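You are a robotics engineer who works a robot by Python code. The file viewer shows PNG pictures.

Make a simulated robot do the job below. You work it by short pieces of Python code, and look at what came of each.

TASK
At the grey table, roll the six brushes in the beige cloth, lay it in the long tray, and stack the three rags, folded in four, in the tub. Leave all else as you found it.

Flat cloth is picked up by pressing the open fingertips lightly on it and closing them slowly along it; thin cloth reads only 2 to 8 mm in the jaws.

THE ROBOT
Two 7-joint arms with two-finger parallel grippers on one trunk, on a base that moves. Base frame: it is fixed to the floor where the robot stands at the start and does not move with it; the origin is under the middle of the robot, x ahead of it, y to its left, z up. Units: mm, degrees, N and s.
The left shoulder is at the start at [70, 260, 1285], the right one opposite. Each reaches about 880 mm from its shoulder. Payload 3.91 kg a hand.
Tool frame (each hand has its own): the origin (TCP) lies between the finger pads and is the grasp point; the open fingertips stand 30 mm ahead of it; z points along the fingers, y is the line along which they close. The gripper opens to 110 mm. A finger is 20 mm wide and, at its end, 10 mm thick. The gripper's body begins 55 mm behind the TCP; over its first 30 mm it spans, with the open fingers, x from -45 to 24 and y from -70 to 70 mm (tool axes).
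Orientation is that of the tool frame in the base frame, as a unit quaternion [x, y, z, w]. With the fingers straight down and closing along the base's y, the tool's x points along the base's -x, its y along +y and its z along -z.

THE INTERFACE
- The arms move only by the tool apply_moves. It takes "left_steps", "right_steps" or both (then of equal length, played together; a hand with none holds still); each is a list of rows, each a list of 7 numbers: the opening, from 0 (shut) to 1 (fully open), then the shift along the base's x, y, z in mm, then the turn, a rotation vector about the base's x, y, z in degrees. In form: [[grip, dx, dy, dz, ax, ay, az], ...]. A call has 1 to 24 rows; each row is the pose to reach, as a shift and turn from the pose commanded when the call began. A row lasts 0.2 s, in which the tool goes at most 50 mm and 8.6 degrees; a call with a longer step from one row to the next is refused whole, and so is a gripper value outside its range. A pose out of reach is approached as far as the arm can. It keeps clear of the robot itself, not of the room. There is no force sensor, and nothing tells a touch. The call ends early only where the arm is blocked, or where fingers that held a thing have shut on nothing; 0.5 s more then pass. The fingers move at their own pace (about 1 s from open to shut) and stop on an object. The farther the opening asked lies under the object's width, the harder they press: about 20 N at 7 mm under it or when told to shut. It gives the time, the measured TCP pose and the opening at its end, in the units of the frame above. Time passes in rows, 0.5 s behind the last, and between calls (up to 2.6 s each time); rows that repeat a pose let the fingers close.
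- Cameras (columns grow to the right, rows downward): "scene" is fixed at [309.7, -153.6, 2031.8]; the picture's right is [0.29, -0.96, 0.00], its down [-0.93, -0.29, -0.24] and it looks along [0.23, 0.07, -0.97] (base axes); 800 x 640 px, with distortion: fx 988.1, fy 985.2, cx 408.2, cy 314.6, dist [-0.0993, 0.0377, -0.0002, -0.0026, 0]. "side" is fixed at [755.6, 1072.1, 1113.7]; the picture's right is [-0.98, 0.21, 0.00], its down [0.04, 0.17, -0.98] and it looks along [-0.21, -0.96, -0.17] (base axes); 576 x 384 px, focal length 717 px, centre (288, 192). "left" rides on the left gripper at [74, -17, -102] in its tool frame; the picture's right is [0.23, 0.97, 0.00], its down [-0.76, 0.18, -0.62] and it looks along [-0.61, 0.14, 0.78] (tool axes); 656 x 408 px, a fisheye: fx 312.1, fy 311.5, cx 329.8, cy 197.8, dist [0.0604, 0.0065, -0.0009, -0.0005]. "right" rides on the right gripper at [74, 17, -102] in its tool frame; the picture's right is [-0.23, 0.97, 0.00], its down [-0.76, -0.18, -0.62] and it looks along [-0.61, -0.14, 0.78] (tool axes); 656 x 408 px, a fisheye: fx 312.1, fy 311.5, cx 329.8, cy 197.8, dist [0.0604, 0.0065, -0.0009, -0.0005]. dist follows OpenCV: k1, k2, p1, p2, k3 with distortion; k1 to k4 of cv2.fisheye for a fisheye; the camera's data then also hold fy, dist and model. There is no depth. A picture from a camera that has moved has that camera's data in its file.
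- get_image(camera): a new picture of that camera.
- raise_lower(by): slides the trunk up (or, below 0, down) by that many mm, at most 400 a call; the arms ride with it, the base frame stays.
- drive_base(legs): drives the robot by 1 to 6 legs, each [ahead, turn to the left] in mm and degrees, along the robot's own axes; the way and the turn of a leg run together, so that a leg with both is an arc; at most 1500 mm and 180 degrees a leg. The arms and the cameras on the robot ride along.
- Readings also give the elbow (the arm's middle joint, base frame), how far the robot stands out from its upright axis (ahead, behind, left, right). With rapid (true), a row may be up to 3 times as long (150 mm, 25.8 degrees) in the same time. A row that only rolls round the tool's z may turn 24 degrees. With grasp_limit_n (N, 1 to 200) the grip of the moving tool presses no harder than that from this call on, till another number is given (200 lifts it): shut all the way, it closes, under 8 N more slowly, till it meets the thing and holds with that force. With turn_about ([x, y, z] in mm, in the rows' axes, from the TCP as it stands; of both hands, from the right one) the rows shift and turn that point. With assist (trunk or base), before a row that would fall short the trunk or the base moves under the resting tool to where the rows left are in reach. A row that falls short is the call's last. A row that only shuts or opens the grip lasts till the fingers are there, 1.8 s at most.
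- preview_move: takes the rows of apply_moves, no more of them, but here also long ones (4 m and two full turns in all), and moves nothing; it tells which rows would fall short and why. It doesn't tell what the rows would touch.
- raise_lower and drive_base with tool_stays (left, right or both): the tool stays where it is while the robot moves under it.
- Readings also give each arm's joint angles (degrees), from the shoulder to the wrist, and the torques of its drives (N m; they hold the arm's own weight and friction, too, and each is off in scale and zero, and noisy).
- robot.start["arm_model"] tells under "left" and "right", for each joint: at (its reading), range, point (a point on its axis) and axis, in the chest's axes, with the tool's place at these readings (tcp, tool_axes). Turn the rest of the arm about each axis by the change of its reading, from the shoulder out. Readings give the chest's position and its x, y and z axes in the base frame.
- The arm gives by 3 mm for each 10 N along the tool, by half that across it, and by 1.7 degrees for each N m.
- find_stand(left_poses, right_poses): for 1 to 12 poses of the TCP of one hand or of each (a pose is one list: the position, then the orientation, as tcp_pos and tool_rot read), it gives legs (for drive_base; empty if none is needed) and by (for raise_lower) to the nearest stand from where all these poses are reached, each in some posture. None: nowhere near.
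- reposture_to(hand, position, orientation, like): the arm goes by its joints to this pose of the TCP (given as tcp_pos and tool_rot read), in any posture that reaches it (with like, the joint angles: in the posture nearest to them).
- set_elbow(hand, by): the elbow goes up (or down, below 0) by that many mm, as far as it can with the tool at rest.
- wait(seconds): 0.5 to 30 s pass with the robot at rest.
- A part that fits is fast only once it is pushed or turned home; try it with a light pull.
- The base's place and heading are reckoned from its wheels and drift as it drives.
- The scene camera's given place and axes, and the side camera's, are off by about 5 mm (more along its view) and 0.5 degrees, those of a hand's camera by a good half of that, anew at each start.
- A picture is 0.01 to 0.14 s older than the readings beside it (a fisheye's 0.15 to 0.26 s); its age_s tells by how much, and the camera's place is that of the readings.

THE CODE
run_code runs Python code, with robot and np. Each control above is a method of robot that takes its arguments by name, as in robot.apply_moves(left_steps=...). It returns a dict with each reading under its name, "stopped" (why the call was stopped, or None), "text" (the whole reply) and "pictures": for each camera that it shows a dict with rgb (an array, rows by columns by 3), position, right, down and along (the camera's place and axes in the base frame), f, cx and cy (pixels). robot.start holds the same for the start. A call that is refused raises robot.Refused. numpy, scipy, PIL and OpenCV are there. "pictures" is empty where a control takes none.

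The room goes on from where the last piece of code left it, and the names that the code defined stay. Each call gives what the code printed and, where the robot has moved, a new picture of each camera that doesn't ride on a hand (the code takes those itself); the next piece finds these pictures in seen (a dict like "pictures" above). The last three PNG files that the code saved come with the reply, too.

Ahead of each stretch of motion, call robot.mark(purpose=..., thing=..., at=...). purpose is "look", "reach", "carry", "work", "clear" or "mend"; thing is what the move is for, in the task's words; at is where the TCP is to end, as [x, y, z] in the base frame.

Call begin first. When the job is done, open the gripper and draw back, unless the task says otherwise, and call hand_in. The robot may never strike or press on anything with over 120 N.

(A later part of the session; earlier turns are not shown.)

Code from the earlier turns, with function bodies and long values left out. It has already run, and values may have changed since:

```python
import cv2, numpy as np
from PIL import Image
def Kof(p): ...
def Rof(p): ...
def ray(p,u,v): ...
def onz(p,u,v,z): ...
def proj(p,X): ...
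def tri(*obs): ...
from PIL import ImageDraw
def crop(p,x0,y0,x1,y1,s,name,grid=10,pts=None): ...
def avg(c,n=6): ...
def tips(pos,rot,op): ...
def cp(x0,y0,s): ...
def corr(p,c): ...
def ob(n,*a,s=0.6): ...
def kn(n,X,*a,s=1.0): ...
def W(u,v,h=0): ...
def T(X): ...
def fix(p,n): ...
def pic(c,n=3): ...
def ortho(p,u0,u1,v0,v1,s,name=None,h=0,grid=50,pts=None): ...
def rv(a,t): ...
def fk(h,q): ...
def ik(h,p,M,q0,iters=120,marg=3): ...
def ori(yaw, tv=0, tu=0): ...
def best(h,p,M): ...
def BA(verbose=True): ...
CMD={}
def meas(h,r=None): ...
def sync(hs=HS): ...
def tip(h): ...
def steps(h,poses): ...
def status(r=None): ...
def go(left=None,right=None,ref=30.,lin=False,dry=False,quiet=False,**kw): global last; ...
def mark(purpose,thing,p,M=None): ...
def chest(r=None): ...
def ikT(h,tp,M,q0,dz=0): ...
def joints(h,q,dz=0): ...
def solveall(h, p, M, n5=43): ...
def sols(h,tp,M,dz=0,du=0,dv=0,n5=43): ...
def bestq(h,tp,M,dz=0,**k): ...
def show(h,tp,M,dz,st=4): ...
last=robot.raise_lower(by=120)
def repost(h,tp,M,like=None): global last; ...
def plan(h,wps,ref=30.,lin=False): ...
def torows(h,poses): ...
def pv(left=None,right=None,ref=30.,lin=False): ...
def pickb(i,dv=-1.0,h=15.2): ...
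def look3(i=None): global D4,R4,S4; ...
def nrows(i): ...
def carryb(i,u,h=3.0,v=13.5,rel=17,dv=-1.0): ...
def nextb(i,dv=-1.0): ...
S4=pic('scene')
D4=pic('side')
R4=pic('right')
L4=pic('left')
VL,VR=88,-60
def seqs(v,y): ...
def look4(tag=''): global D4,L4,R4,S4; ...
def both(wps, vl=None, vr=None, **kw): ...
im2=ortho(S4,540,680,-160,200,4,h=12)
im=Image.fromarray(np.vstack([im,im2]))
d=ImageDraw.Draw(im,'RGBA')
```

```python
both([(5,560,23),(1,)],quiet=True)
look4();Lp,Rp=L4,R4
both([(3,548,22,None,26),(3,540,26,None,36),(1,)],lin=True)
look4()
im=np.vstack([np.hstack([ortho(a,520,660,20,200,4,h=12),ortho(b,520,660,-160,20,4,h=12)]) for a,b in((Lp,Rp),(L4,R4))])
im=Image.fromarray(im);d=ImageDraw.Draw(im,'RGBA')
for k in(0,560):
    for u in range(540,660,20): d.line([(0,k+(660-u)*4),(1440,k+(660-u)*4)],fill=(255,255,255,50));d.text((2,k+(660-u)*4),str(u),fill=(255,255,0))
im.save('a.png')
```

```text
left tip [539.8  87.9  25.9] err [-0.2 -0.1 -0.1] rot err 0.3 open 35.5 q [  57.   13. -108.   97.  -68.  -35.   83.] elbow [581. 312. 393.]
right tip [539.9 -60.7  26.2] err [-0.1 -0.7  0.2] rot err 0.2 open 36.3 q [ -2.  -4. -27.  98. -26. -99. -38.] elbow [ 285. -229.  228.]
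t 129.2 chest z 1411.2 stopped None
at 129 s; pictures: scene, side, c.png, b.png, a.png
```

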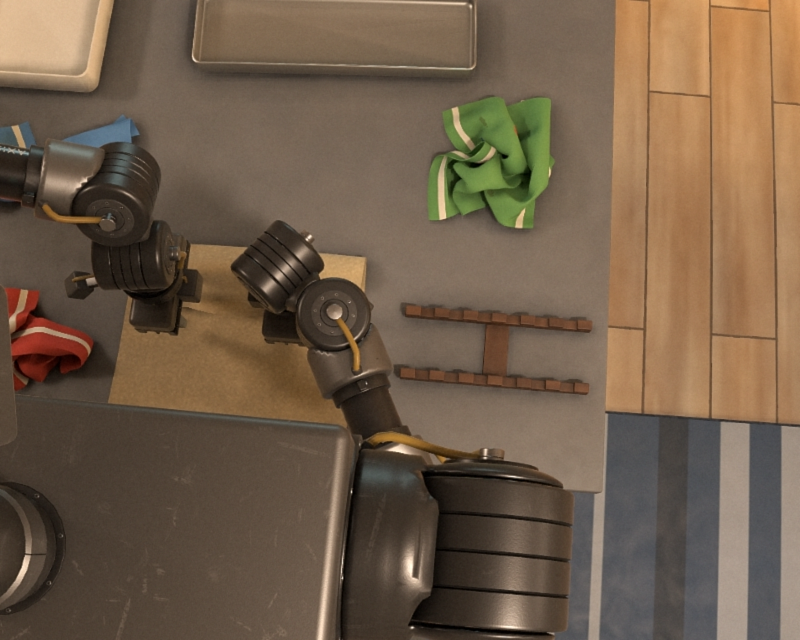

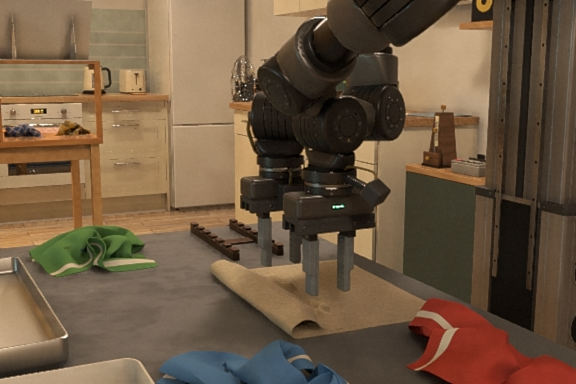

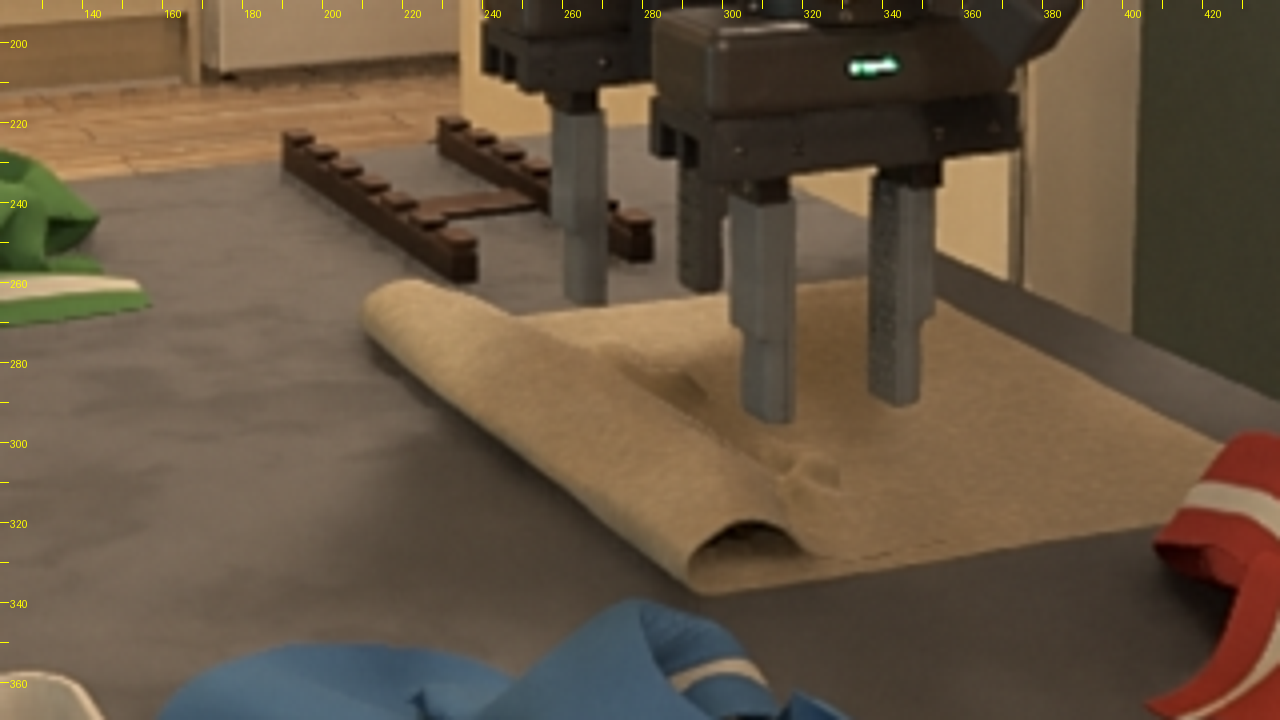

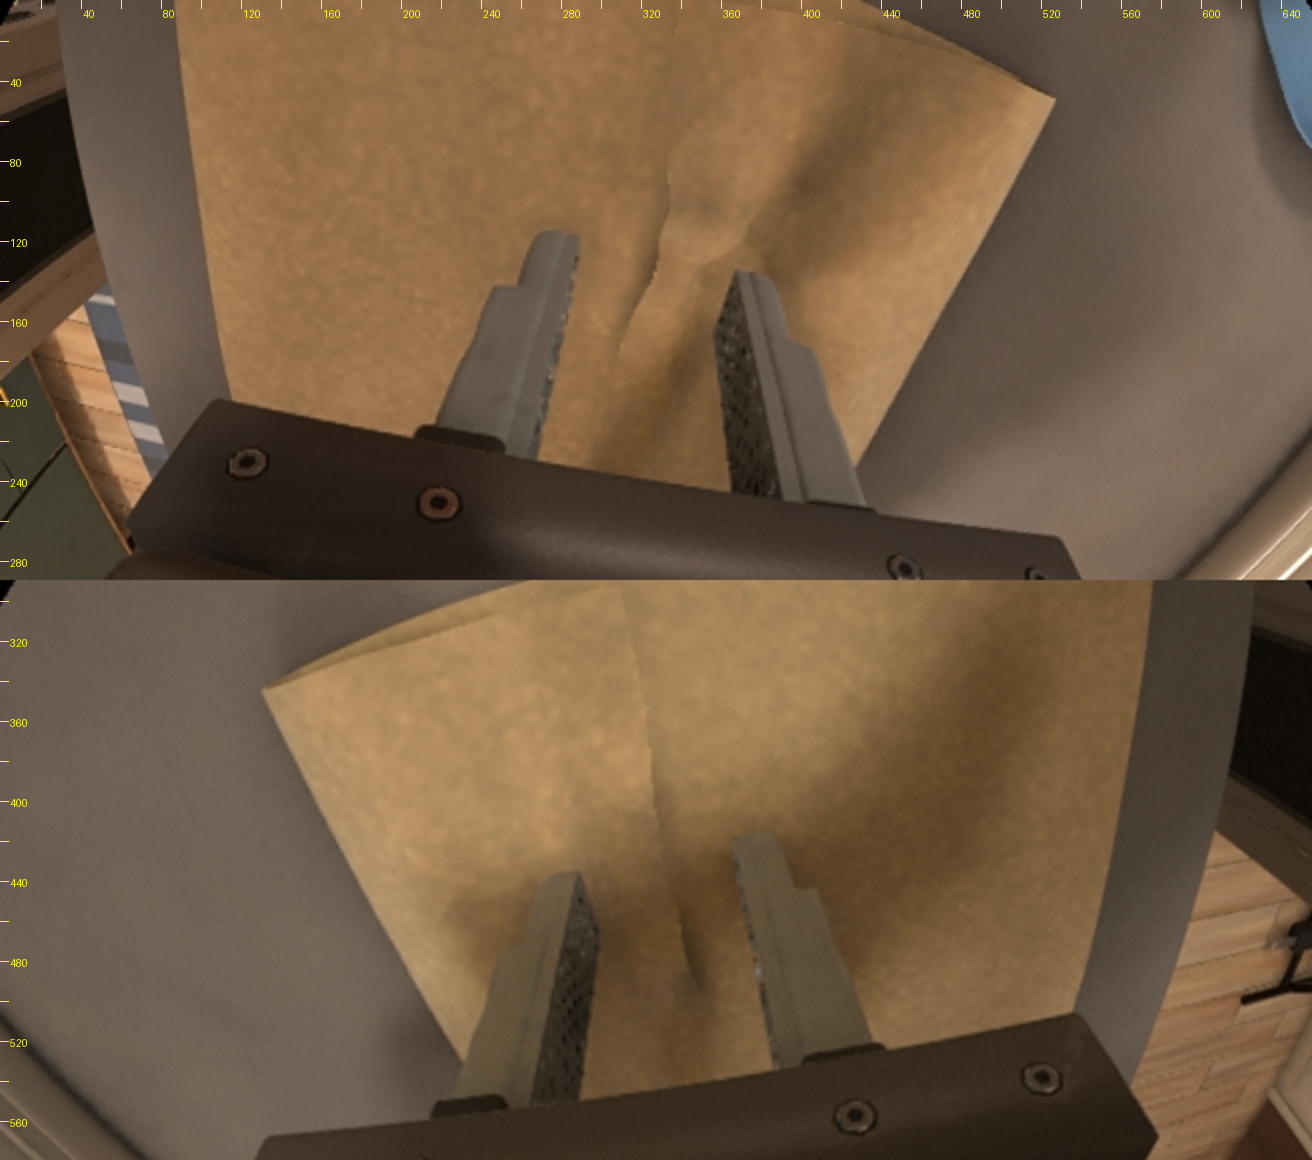

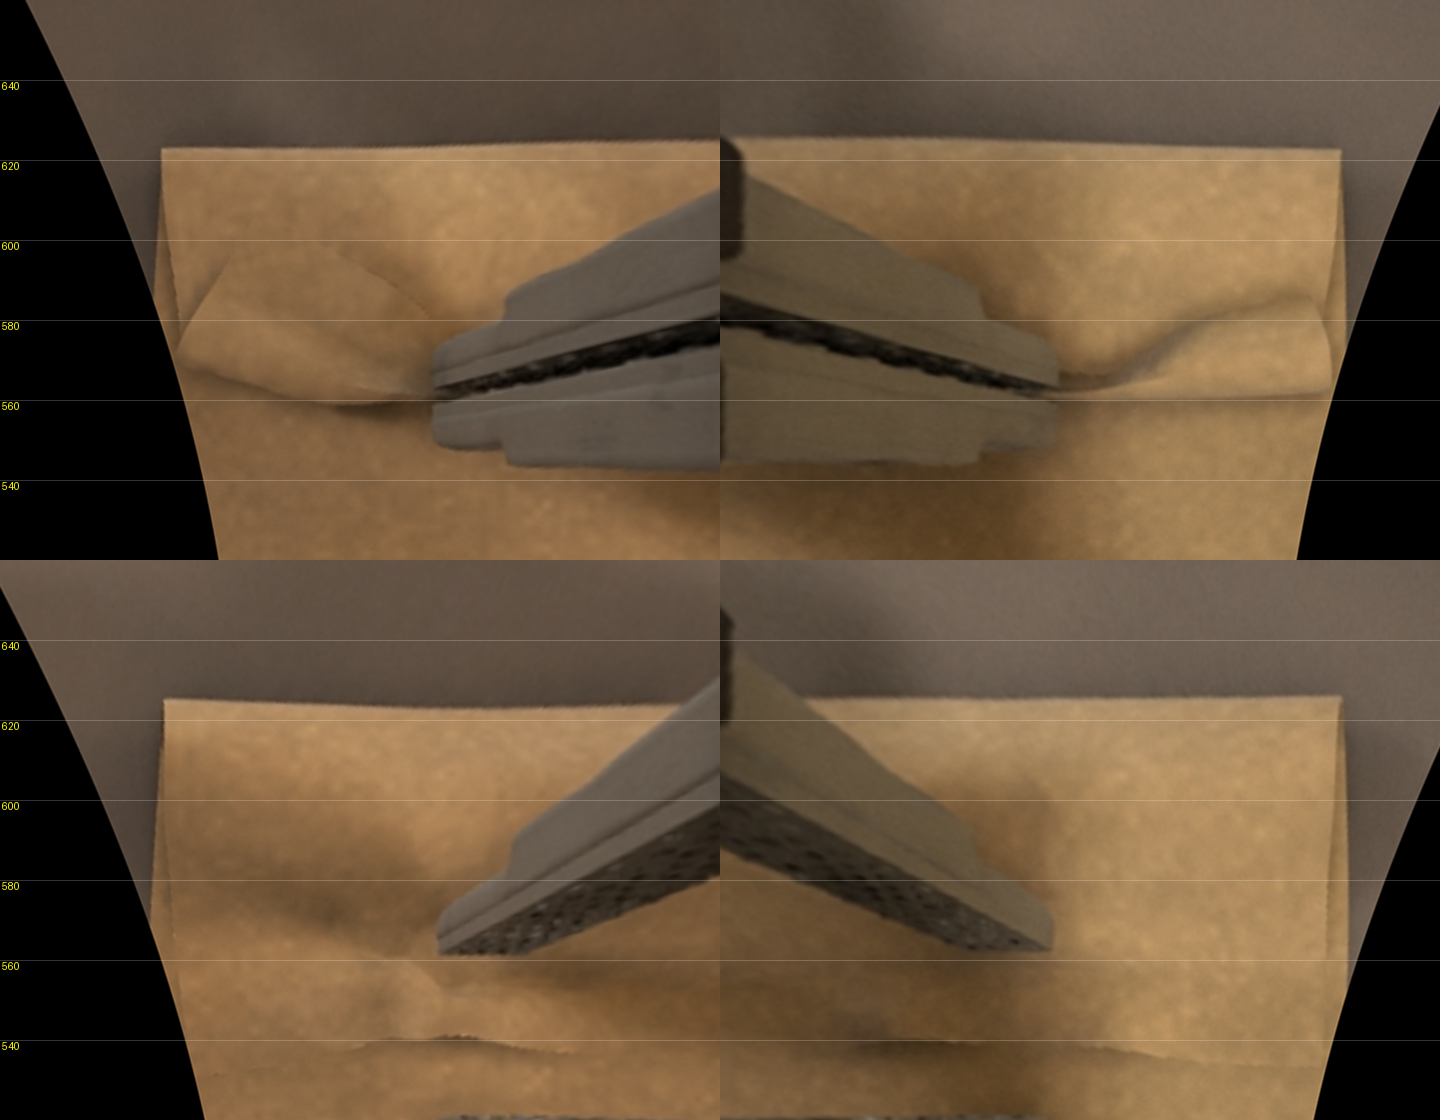

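```python
def rp(uc,hc,th,d,off=0):
    t=np.radians(th); return uc+d*np.sin(t)+off*np.cos(t), hc-d*np.cos(t)+off*np.sin(t)
YW={'left':-90,'right':90}
def rw(h,v,n,uc,hc,th,d,g=None,off=0):
    u,z=rp(uc,hc,th,d,off); return (n,[u,v,z],ori(YW[h],th),g)
for vl,vr in((76,-46),(80,-50)):
  for lo,hi in((-25,45),(-30,50)):
    a=[rw('left',vl,4,600,30,0,10),rw('left',vl,6,600,30,hi,10),rw('left',vl,10,600,30,lo,10),rw('left',vl,10,600,30,hi,10),rw('left',vl,10,600,30,lo,10),rw('left',vl,10,600,30,hi,10)]
    b=[rw('right',vr,4,600,30,0,10),rw('right',vr,6,600,30,hi,10),rw('right',vr,10,600,30,hi,10),rw('right',vr,10,600,30,lo,10),rw('right',vr,10,600,30,hi,10),rw('right',vr,10,600,30,lo,10)]
    print(vl,vr,lo,hi);pv(left=a,right=b)
look4()
crop(D4,190,240,360,350,8,'c.png',pts=proj(D4,[W(u,163,h) for u in(540,560,580,600,620,640) for h in(0,20)]))
```

```text
76 -46 -25 45
left 50 rows; max step 21.0 mm 7.5 deg
right 50 rows; max step 21.2 mm 7.5 deg
right hand would fall short: row 14, 15, 16, 23, 24 (row 14: the arm would meet the robot's body; short by 4.0 mm and 11.0 degrees; another posture of the arm reaches the last pose; with assist the robot looks for a place from which the rows are in reach)
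76 -46 -30 50
left 50 rows; max step 21.0 mm 8.3 deg
right 50 rows; max step 21.1 mm 8.3 deg
right hand would fall short: row 13, 14, 15, 16, 23, 24 (row 13: the arm would meet the robot's body; short by 1.0 mm and 3.0 degrees; another posture of the arm reaches the last pose; with assist the robot looks for a place from which the rows are in reach)
80 -50 -25 45
left 50 rows; max step 20.8 mm 7.5 deg
right 50 rows; max step 20.9 mm 7.5 deg
right hand would fall short: row 14, 15, 16, 23, 24 (row 14: the arm would meet the robot's body; short by 4.0 mm and 11.0 degrees; another posture of the arm reaches the last pose; with assist the robot looks for a place from which the rows are in reach)
80 -50 -30 50
left 50 rows; max step 20.7 mm 8.3 deg
right 50 rows; max step 20.9 mm 8.3 deg
right hand would fall short: row 14, 15, 16, 23, 24 (row 14: the arm would meet the robot's body; short by 5.0 mm and 12.0 degrees; another posture of the arm reaches the last pose; with assist the robot looks for a place from which the rows are in reach)
at 129 s; pictures: scene, side, b.png, c.png
```

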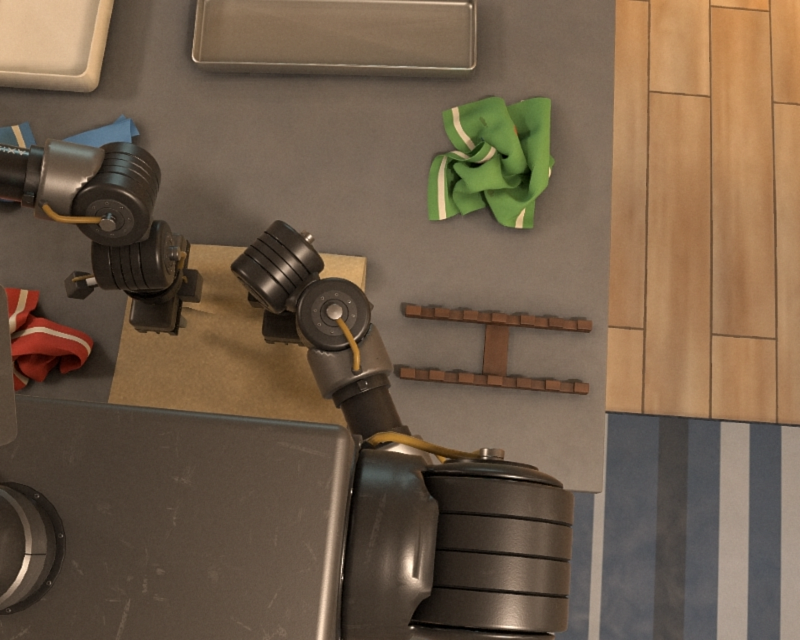

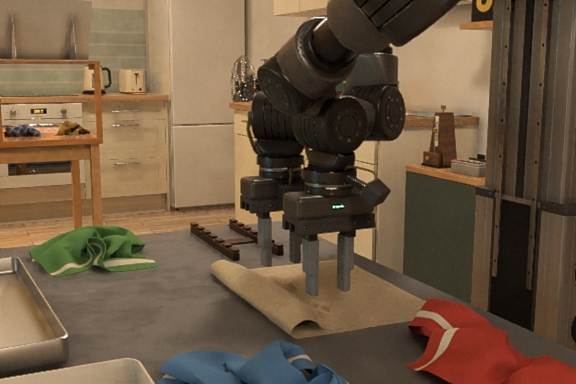

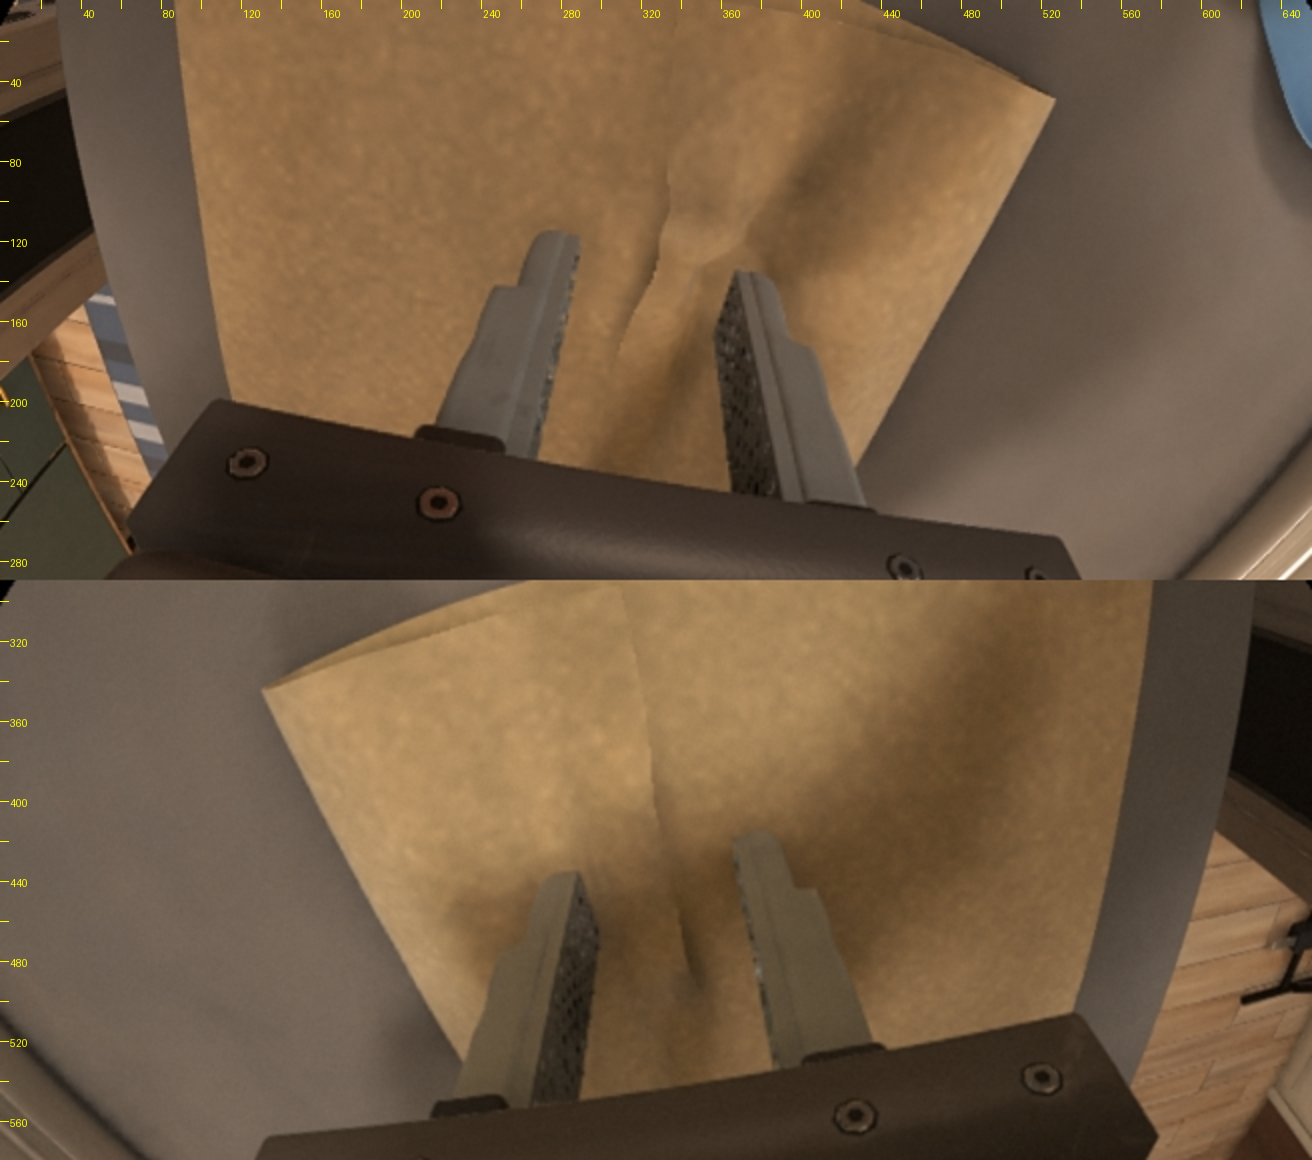

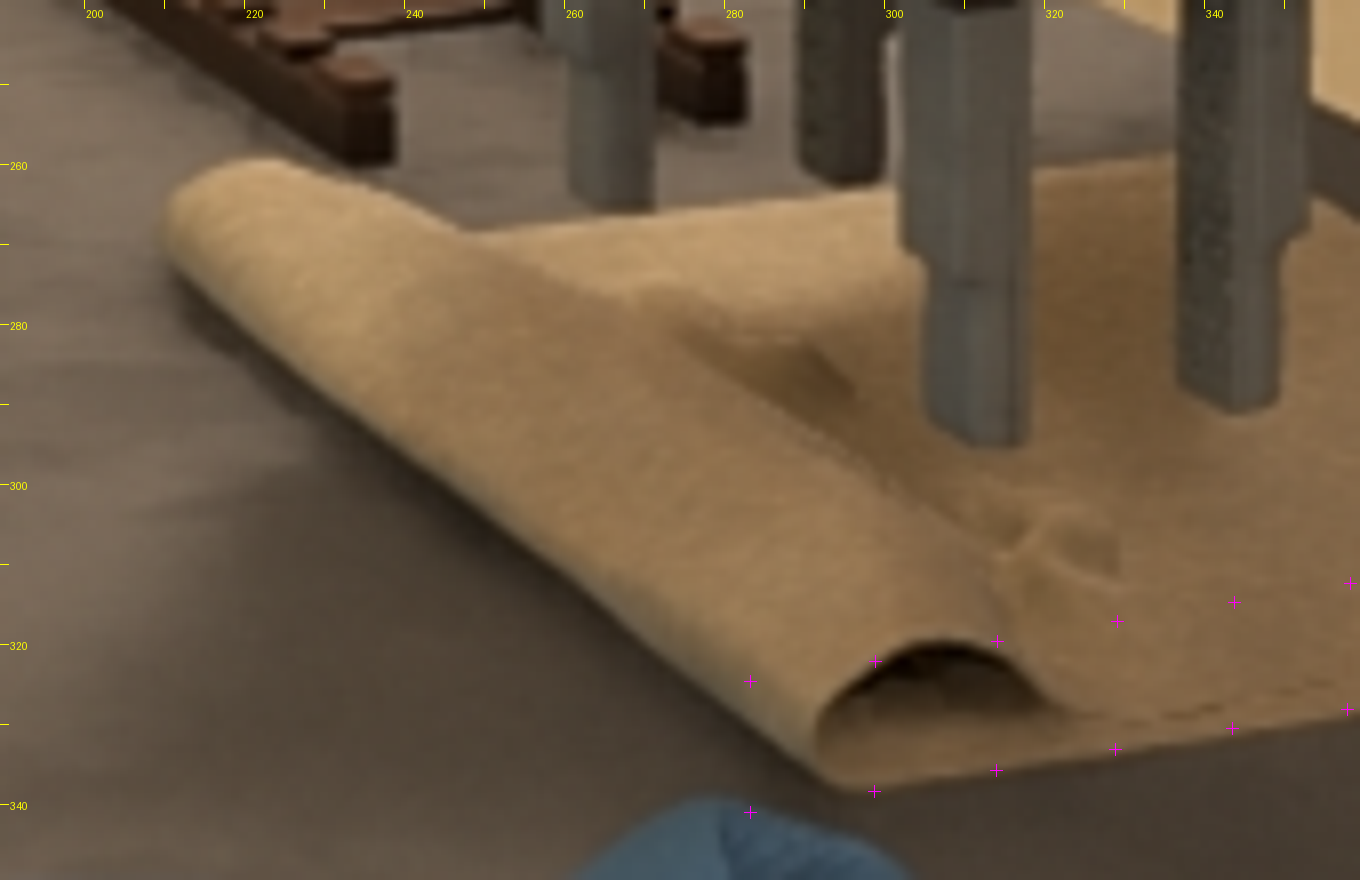

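```python
VL,VR=76,-46
mark('work','brushes rolled in the beige cloth',[608,VR,4.5],ori(90))
both([(2,548,36,0,50),(3,593,38,0,80),(1,593,36),(3,593,5.0),(1,)],quiet=True,grasp_limit_n=12)
both([(10,608.5,5.0,0,31),(1,)],lin=True)
def look5(u0=520,u1=680,h=20):
    look4()
    im=np.vstack([np.hstack([ortho(L4,u0,u1,20,200,4,h=h),ortho(R4,u0,u1,-160,20,4,h=h)]),ortho(S4,u0,u1,-160,200,4,h=h)])
    im=Image.fromarray(im);d=ImageDraw.Draw(im,'RGBA')
    for k in(0,(u1-u0)*4):
        for u in range(u0+20,u1,20): d.line([(0,k+(u1-u)*4),(1440,k+(u1-u)*4)],fill=(255,255,255,50));d.text((2,k+(u1-u)*4),str(u),fill=(255,255,0))
    im.resize((im.width*3//4,im.height*3//4),Image.LANCZOS).save('a.png')
    crop(D4,180,230,400,360,6,'c.png',pts=proj(D4,[W(u,163,h) for u in(560,580,600,620,640) for h in(0,20,40)]))
look5()
```

```text
left tip [608.4  76.    5.2] err [-0.1 -0.   0.2] rot err 0.3 open 30.8 q [  58.   10. -108.   81.  -62.  -27.   69.] elbow [589. 288. 400.]
right tip [608.5 -46.2   4.8] err [ 0.  -0.2 -0.2] rot err 0.4 open 30.8 q [  8.  -6. -27.  82. -25. -92. -38.] elbow [ 354. -214.  238.]
t 134.0 chest z 1411.2 stopped None
at 134 s; pictures: scene, side, b.png, a.png, c.png
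```

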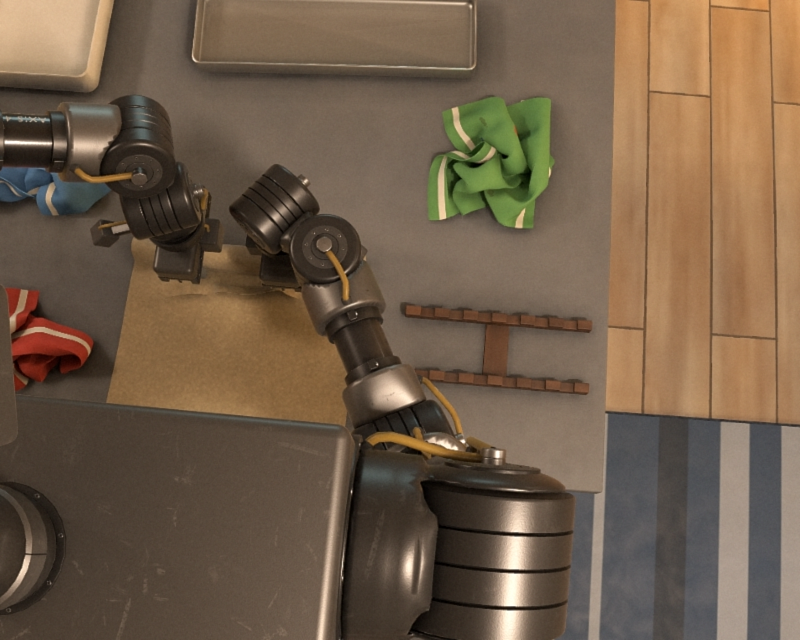

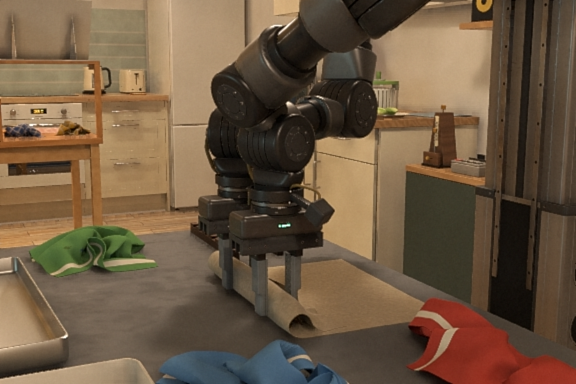

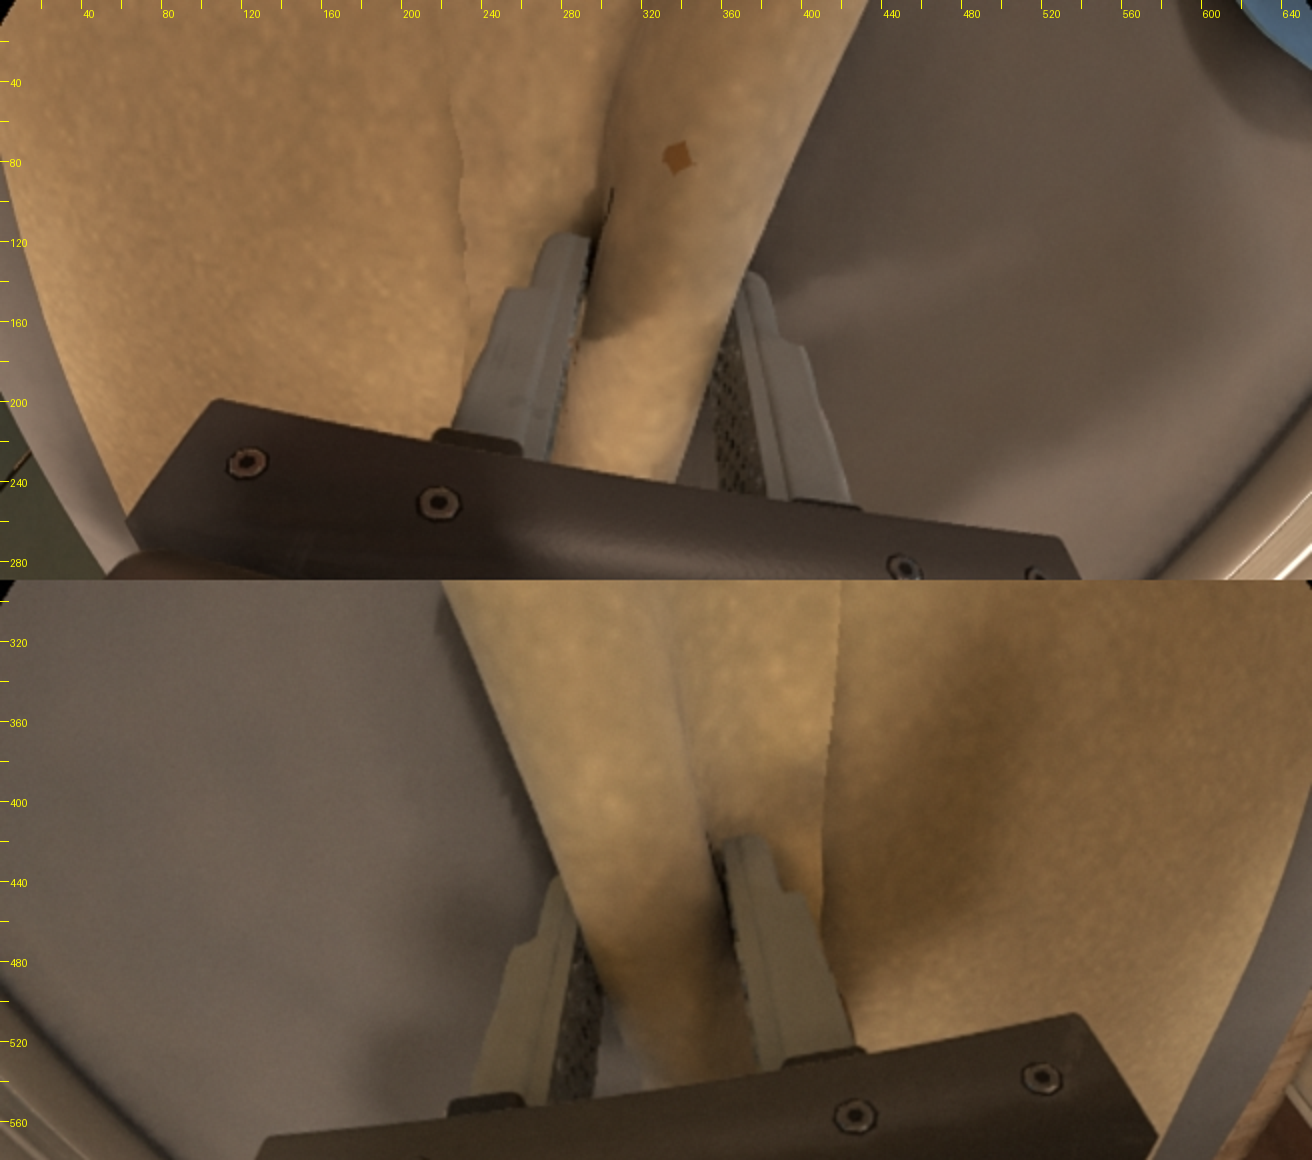

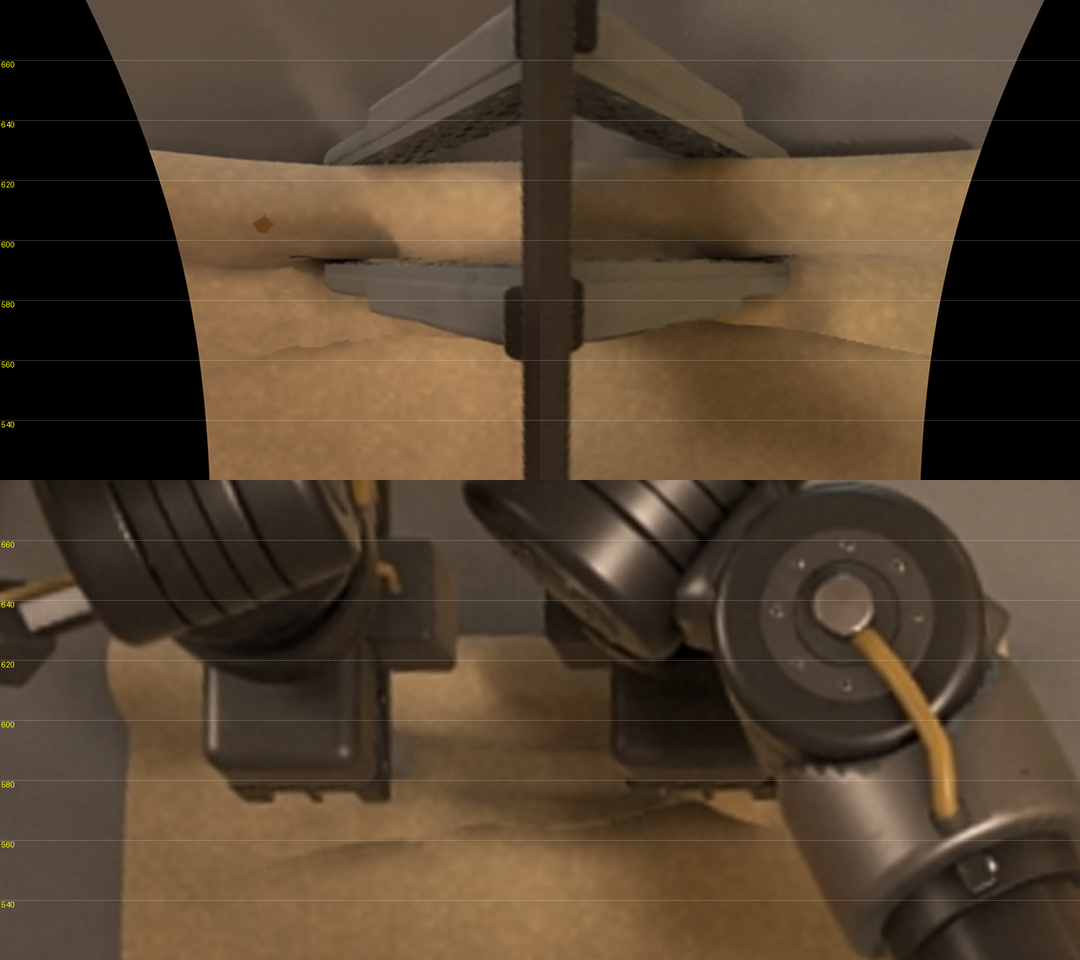

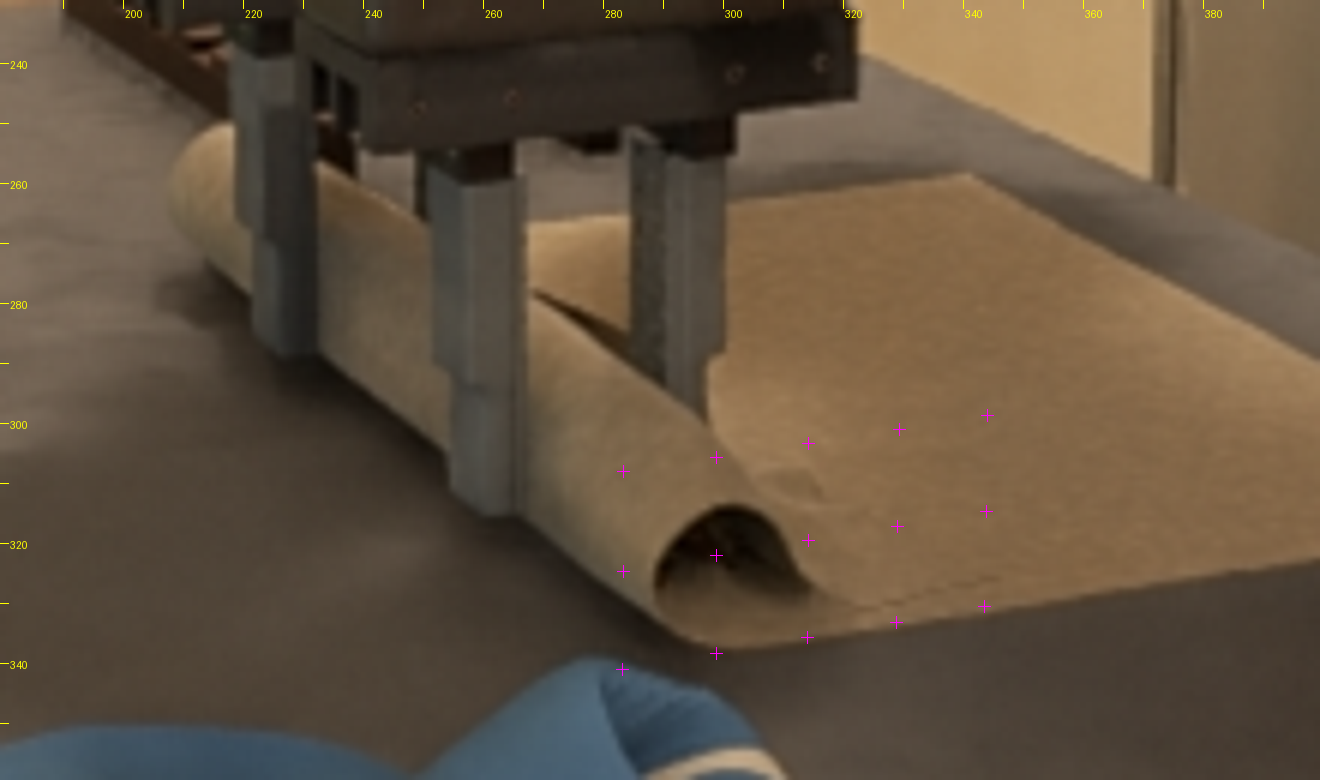

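```python
def stroke(h,v,th0,th1,n,c0,c1,d,g,floor=4.0):
    # turn about the bundle's centre, which goes from c0 to c1 (u,h), never below the floor with the lower finger
    out=[]
    for k in range(1,n+1):
        a=k/n;th=th0+(th1-th0)*a;uc=c0[0]+(c1[0]-c0[0])*a;hc=c0[1]+(c1[1]-c0[1])*a;t=np.radians(th)
        hc=max(hc,floor+d*np.cos(t)+(g/2+10)*abs(np.sin(t)))
        out.append(rw(h,v,1,uc,hc,th,d,g))
    return out
a=[(2,None,None,27.5)]+stroke('left',VL,0,45,8,(608.5,18),(602,28),13,27.5)+[(1,)]
b=[(2,None,None,27.5)]+stroke('right',VR,0,45,8,(608.5,18),(602,28),13,27.5)+[(1,)]
go(left=a,right=b,lin=True)
look5()
```

```text
t: 136.1
left_tcp_pos: [568.3, 205.0, 840.9]
left_tool_rot: [0.615, 0.771, 0.127, 0.104]
left_opening: 26.5
left_joint angles: [56.3, 11.1, -112.5, 92.9, -56.1, -52.8, 76.0]
left_joint torques: [16.98, -2.56, 5.96, 4.52, 0.11, -0.39, -0.09]
left_elbow: [499.0, 418.0, 1186.0]
right_tcp_pos: [596.2, 86.4, 840.4]
right_tool_rot: [0.77, -0.617, 0.103, -0.126]
right_opening: 28.9
right_joint angles: [14.7, 10.7, -59.0, 92.3, -12.3, -80.9, -18.2]
right_joint torques: [16.85, -2.71, 1.96, 6.09, 0.47, 0.25, 0.1]
right_elbow: [440.0, -219.0, 1045.0]
left joints allow a turn about the tool's z of: [270.0, -280.0]
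right joints allow a turn about the tool's z of: [170.0, -270.0]
trunk travel left (down, up): [-915.0, 25.0]
robot x, y, heading: [197.8, 38.1, 12.7]
stands out: [450.0, 280.0, 380.0, 380.0]
chest position: [197.6, 39.1, 1411.2]
chest axes: [[0.9762, 0.217, 0.0001], [-0.217, 0.9762, -0.0002], [-0.0001, 0.0002, 1.0]]
stopped in row 6 (left hand): the held thing left the tool; the commanded pose is now the measured one
Traceback (most recent call last):
  File "code44", line 12, in <module>
    go(left=a,right=b,lin=True)
    ~~^^^^^^^^^^^^^^^^^^^^^^^^^
  File "code11", line 59, in go
    print(last['text']); sync(list(PL)); raise RuntimeError('stopped')
                                         ^^^^^^^^^^^^^^^^^^^^^^^^^^^^^
RuntimeError: stopped
at 136 s; pictures: scene, side
```

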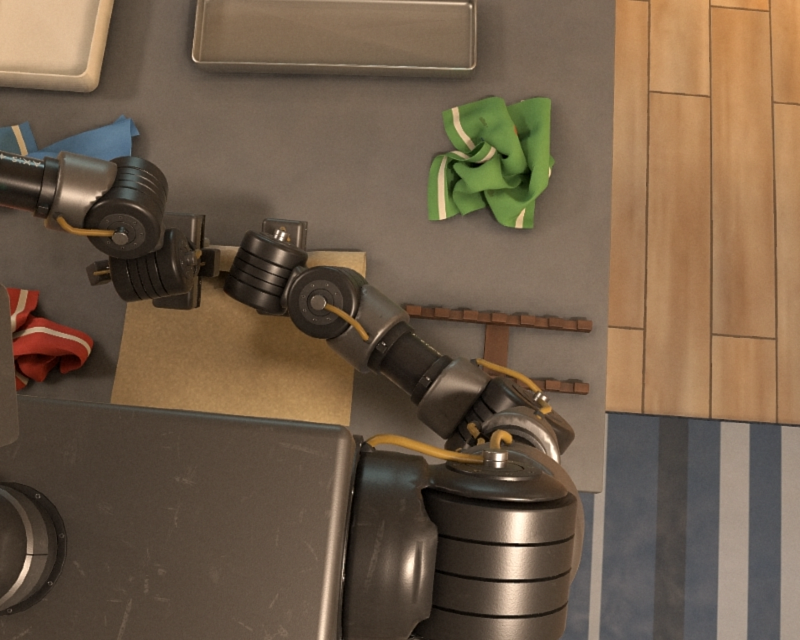

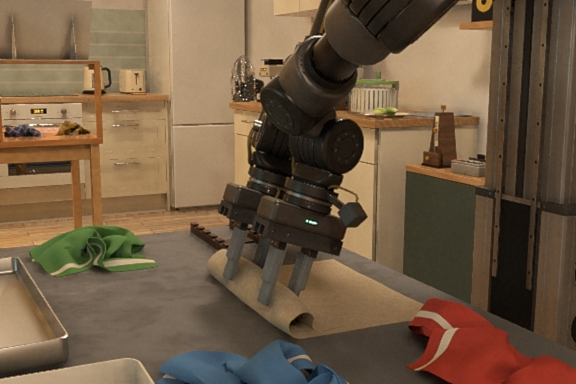

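```python
status();look5()
```

```text
left tip [609.   76.   12.5] err [0. 0. 0.] rot err 0.0 open 26.5 q [  56.   11. -112.   93.  -56.  -53.   76.] elbow [578. 299. 386.]
right tip [610.3 -45.8  12. ] err [0. 0. 0.] rot err 0.0 open 28.9 q [ 15.  11. -59.  92. -12. -81. -18.] elbow [ 382. -310.  245.]
t 136.1 chest z 1411.2 stopped stopped in row 6 (left hand): the held thing left the tool; the commanded pose is now the measured one
at 137 s; pictures: b.png, a.png, c.png
```

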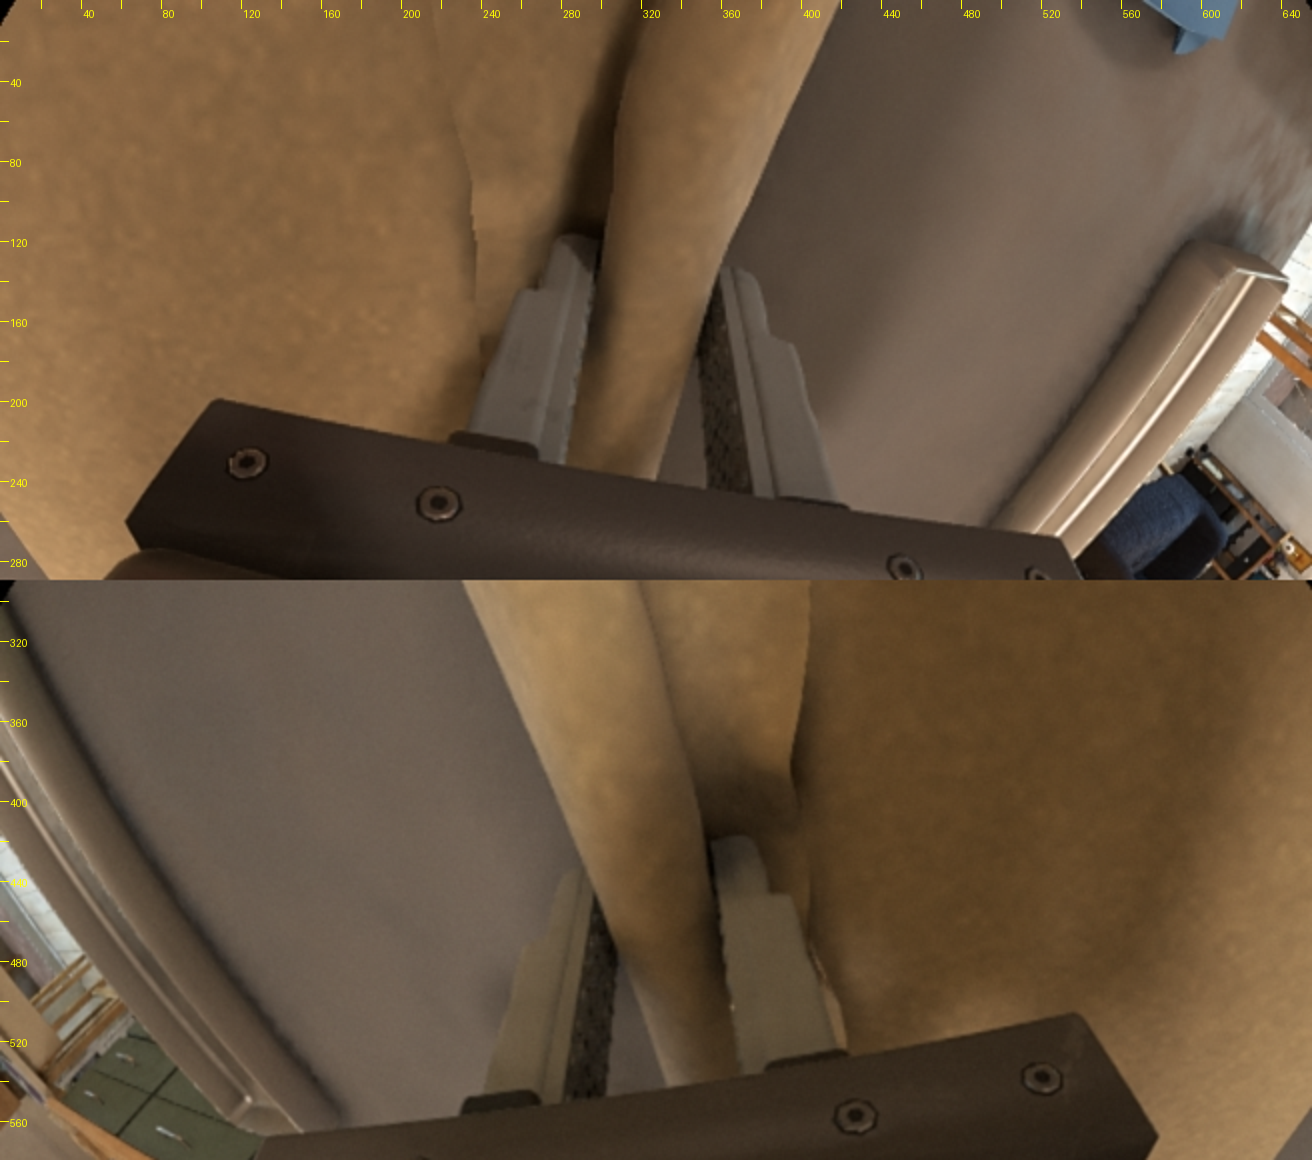

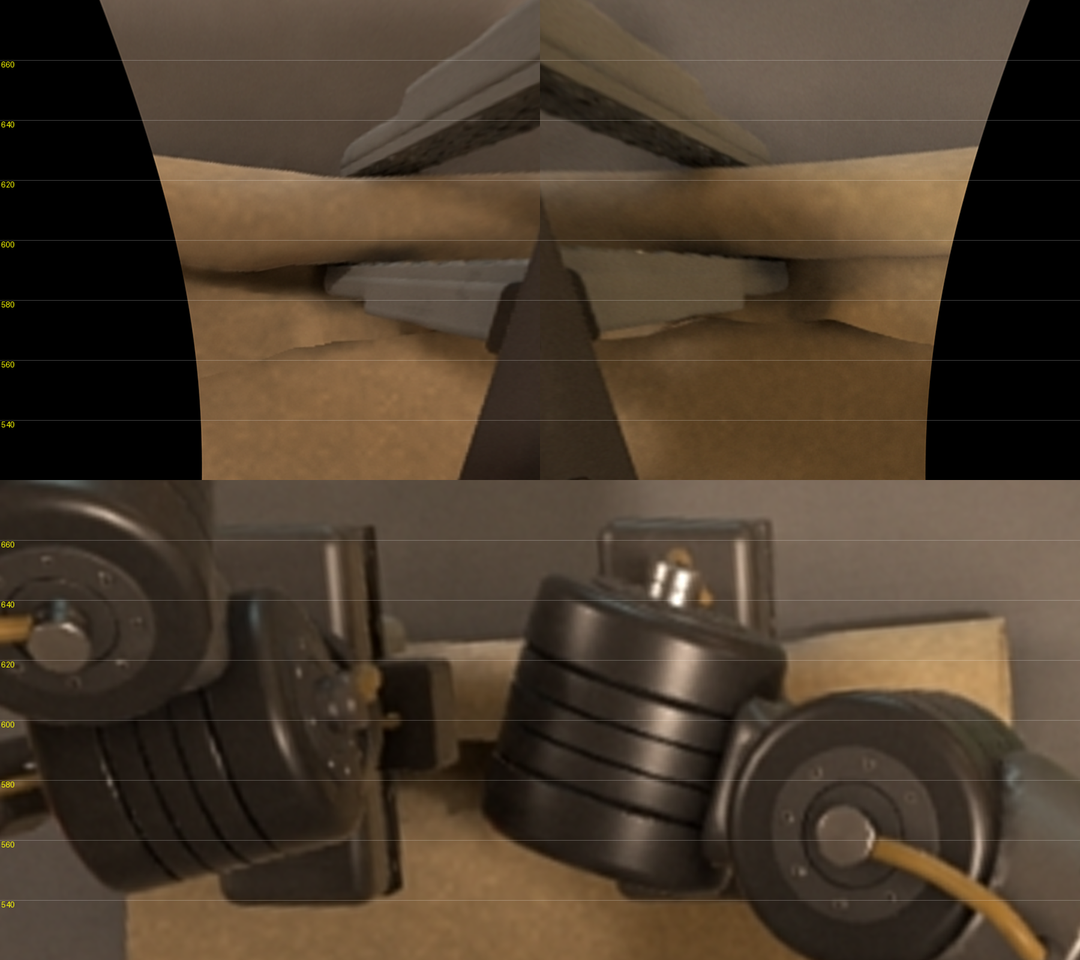

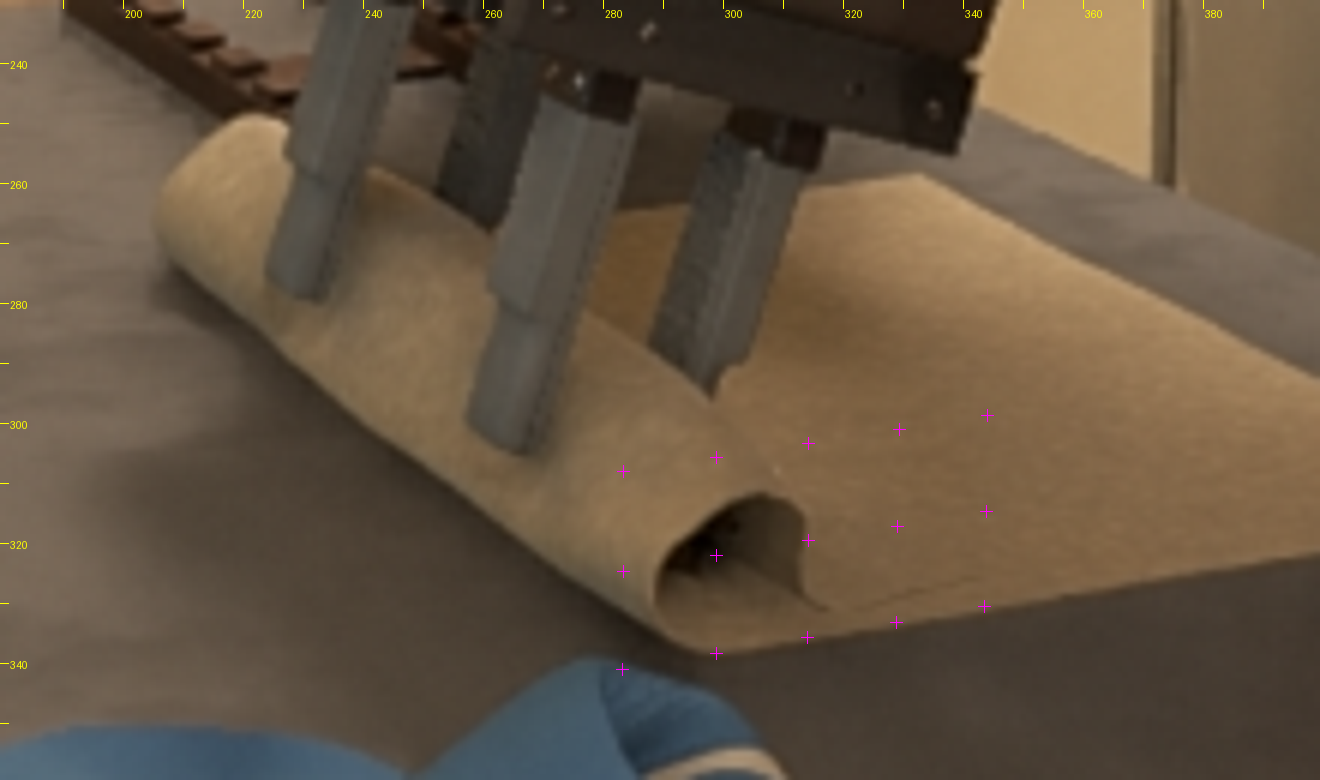

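```python
def gs(h): CMD[h]['g']=last[h+'_opening']
gs('left');gs('right')
def pivot(h,v,th0,th1,n,cu0,cu1,g,floor=4.0,gc=None):
    # turn about the lower finger's outer tip corner
    out=[]
    for k in range(1,n+1):
        a=k/n;th=th0+(th1-th0)*a;t=np.radians(th);cu=cu0+(cu1-cu0)*a;w=g/2+10
        out.append((1,[cu+w*np.cos(t),v,floor+w*abs(np.sin(t))],ori(YW[h],th),gc))
    return out
both([(2,609,11.5,19,21),(2,)],grasp_limit_n=10)
```

```text
left tip [609.1  75.8  11.9] err [ 0.1 -0.2  0.4] rot err 0.3 open 23.4 q [  56.   11. -112.   93.  -56.  -53.   76.] elbow [578. 299. 386.]
right tip [608.9 -46.3  11.9] err [-0.1 -0.3  0.4] rot err 0.3 open 23.0 q [ 15.  11. -59.  92. -12. -81. -18.] elbow [ 381. -312.  245.]
t 137.8 chest z 1411.2 stopped None
at 138 s; pictures: scene, side
```

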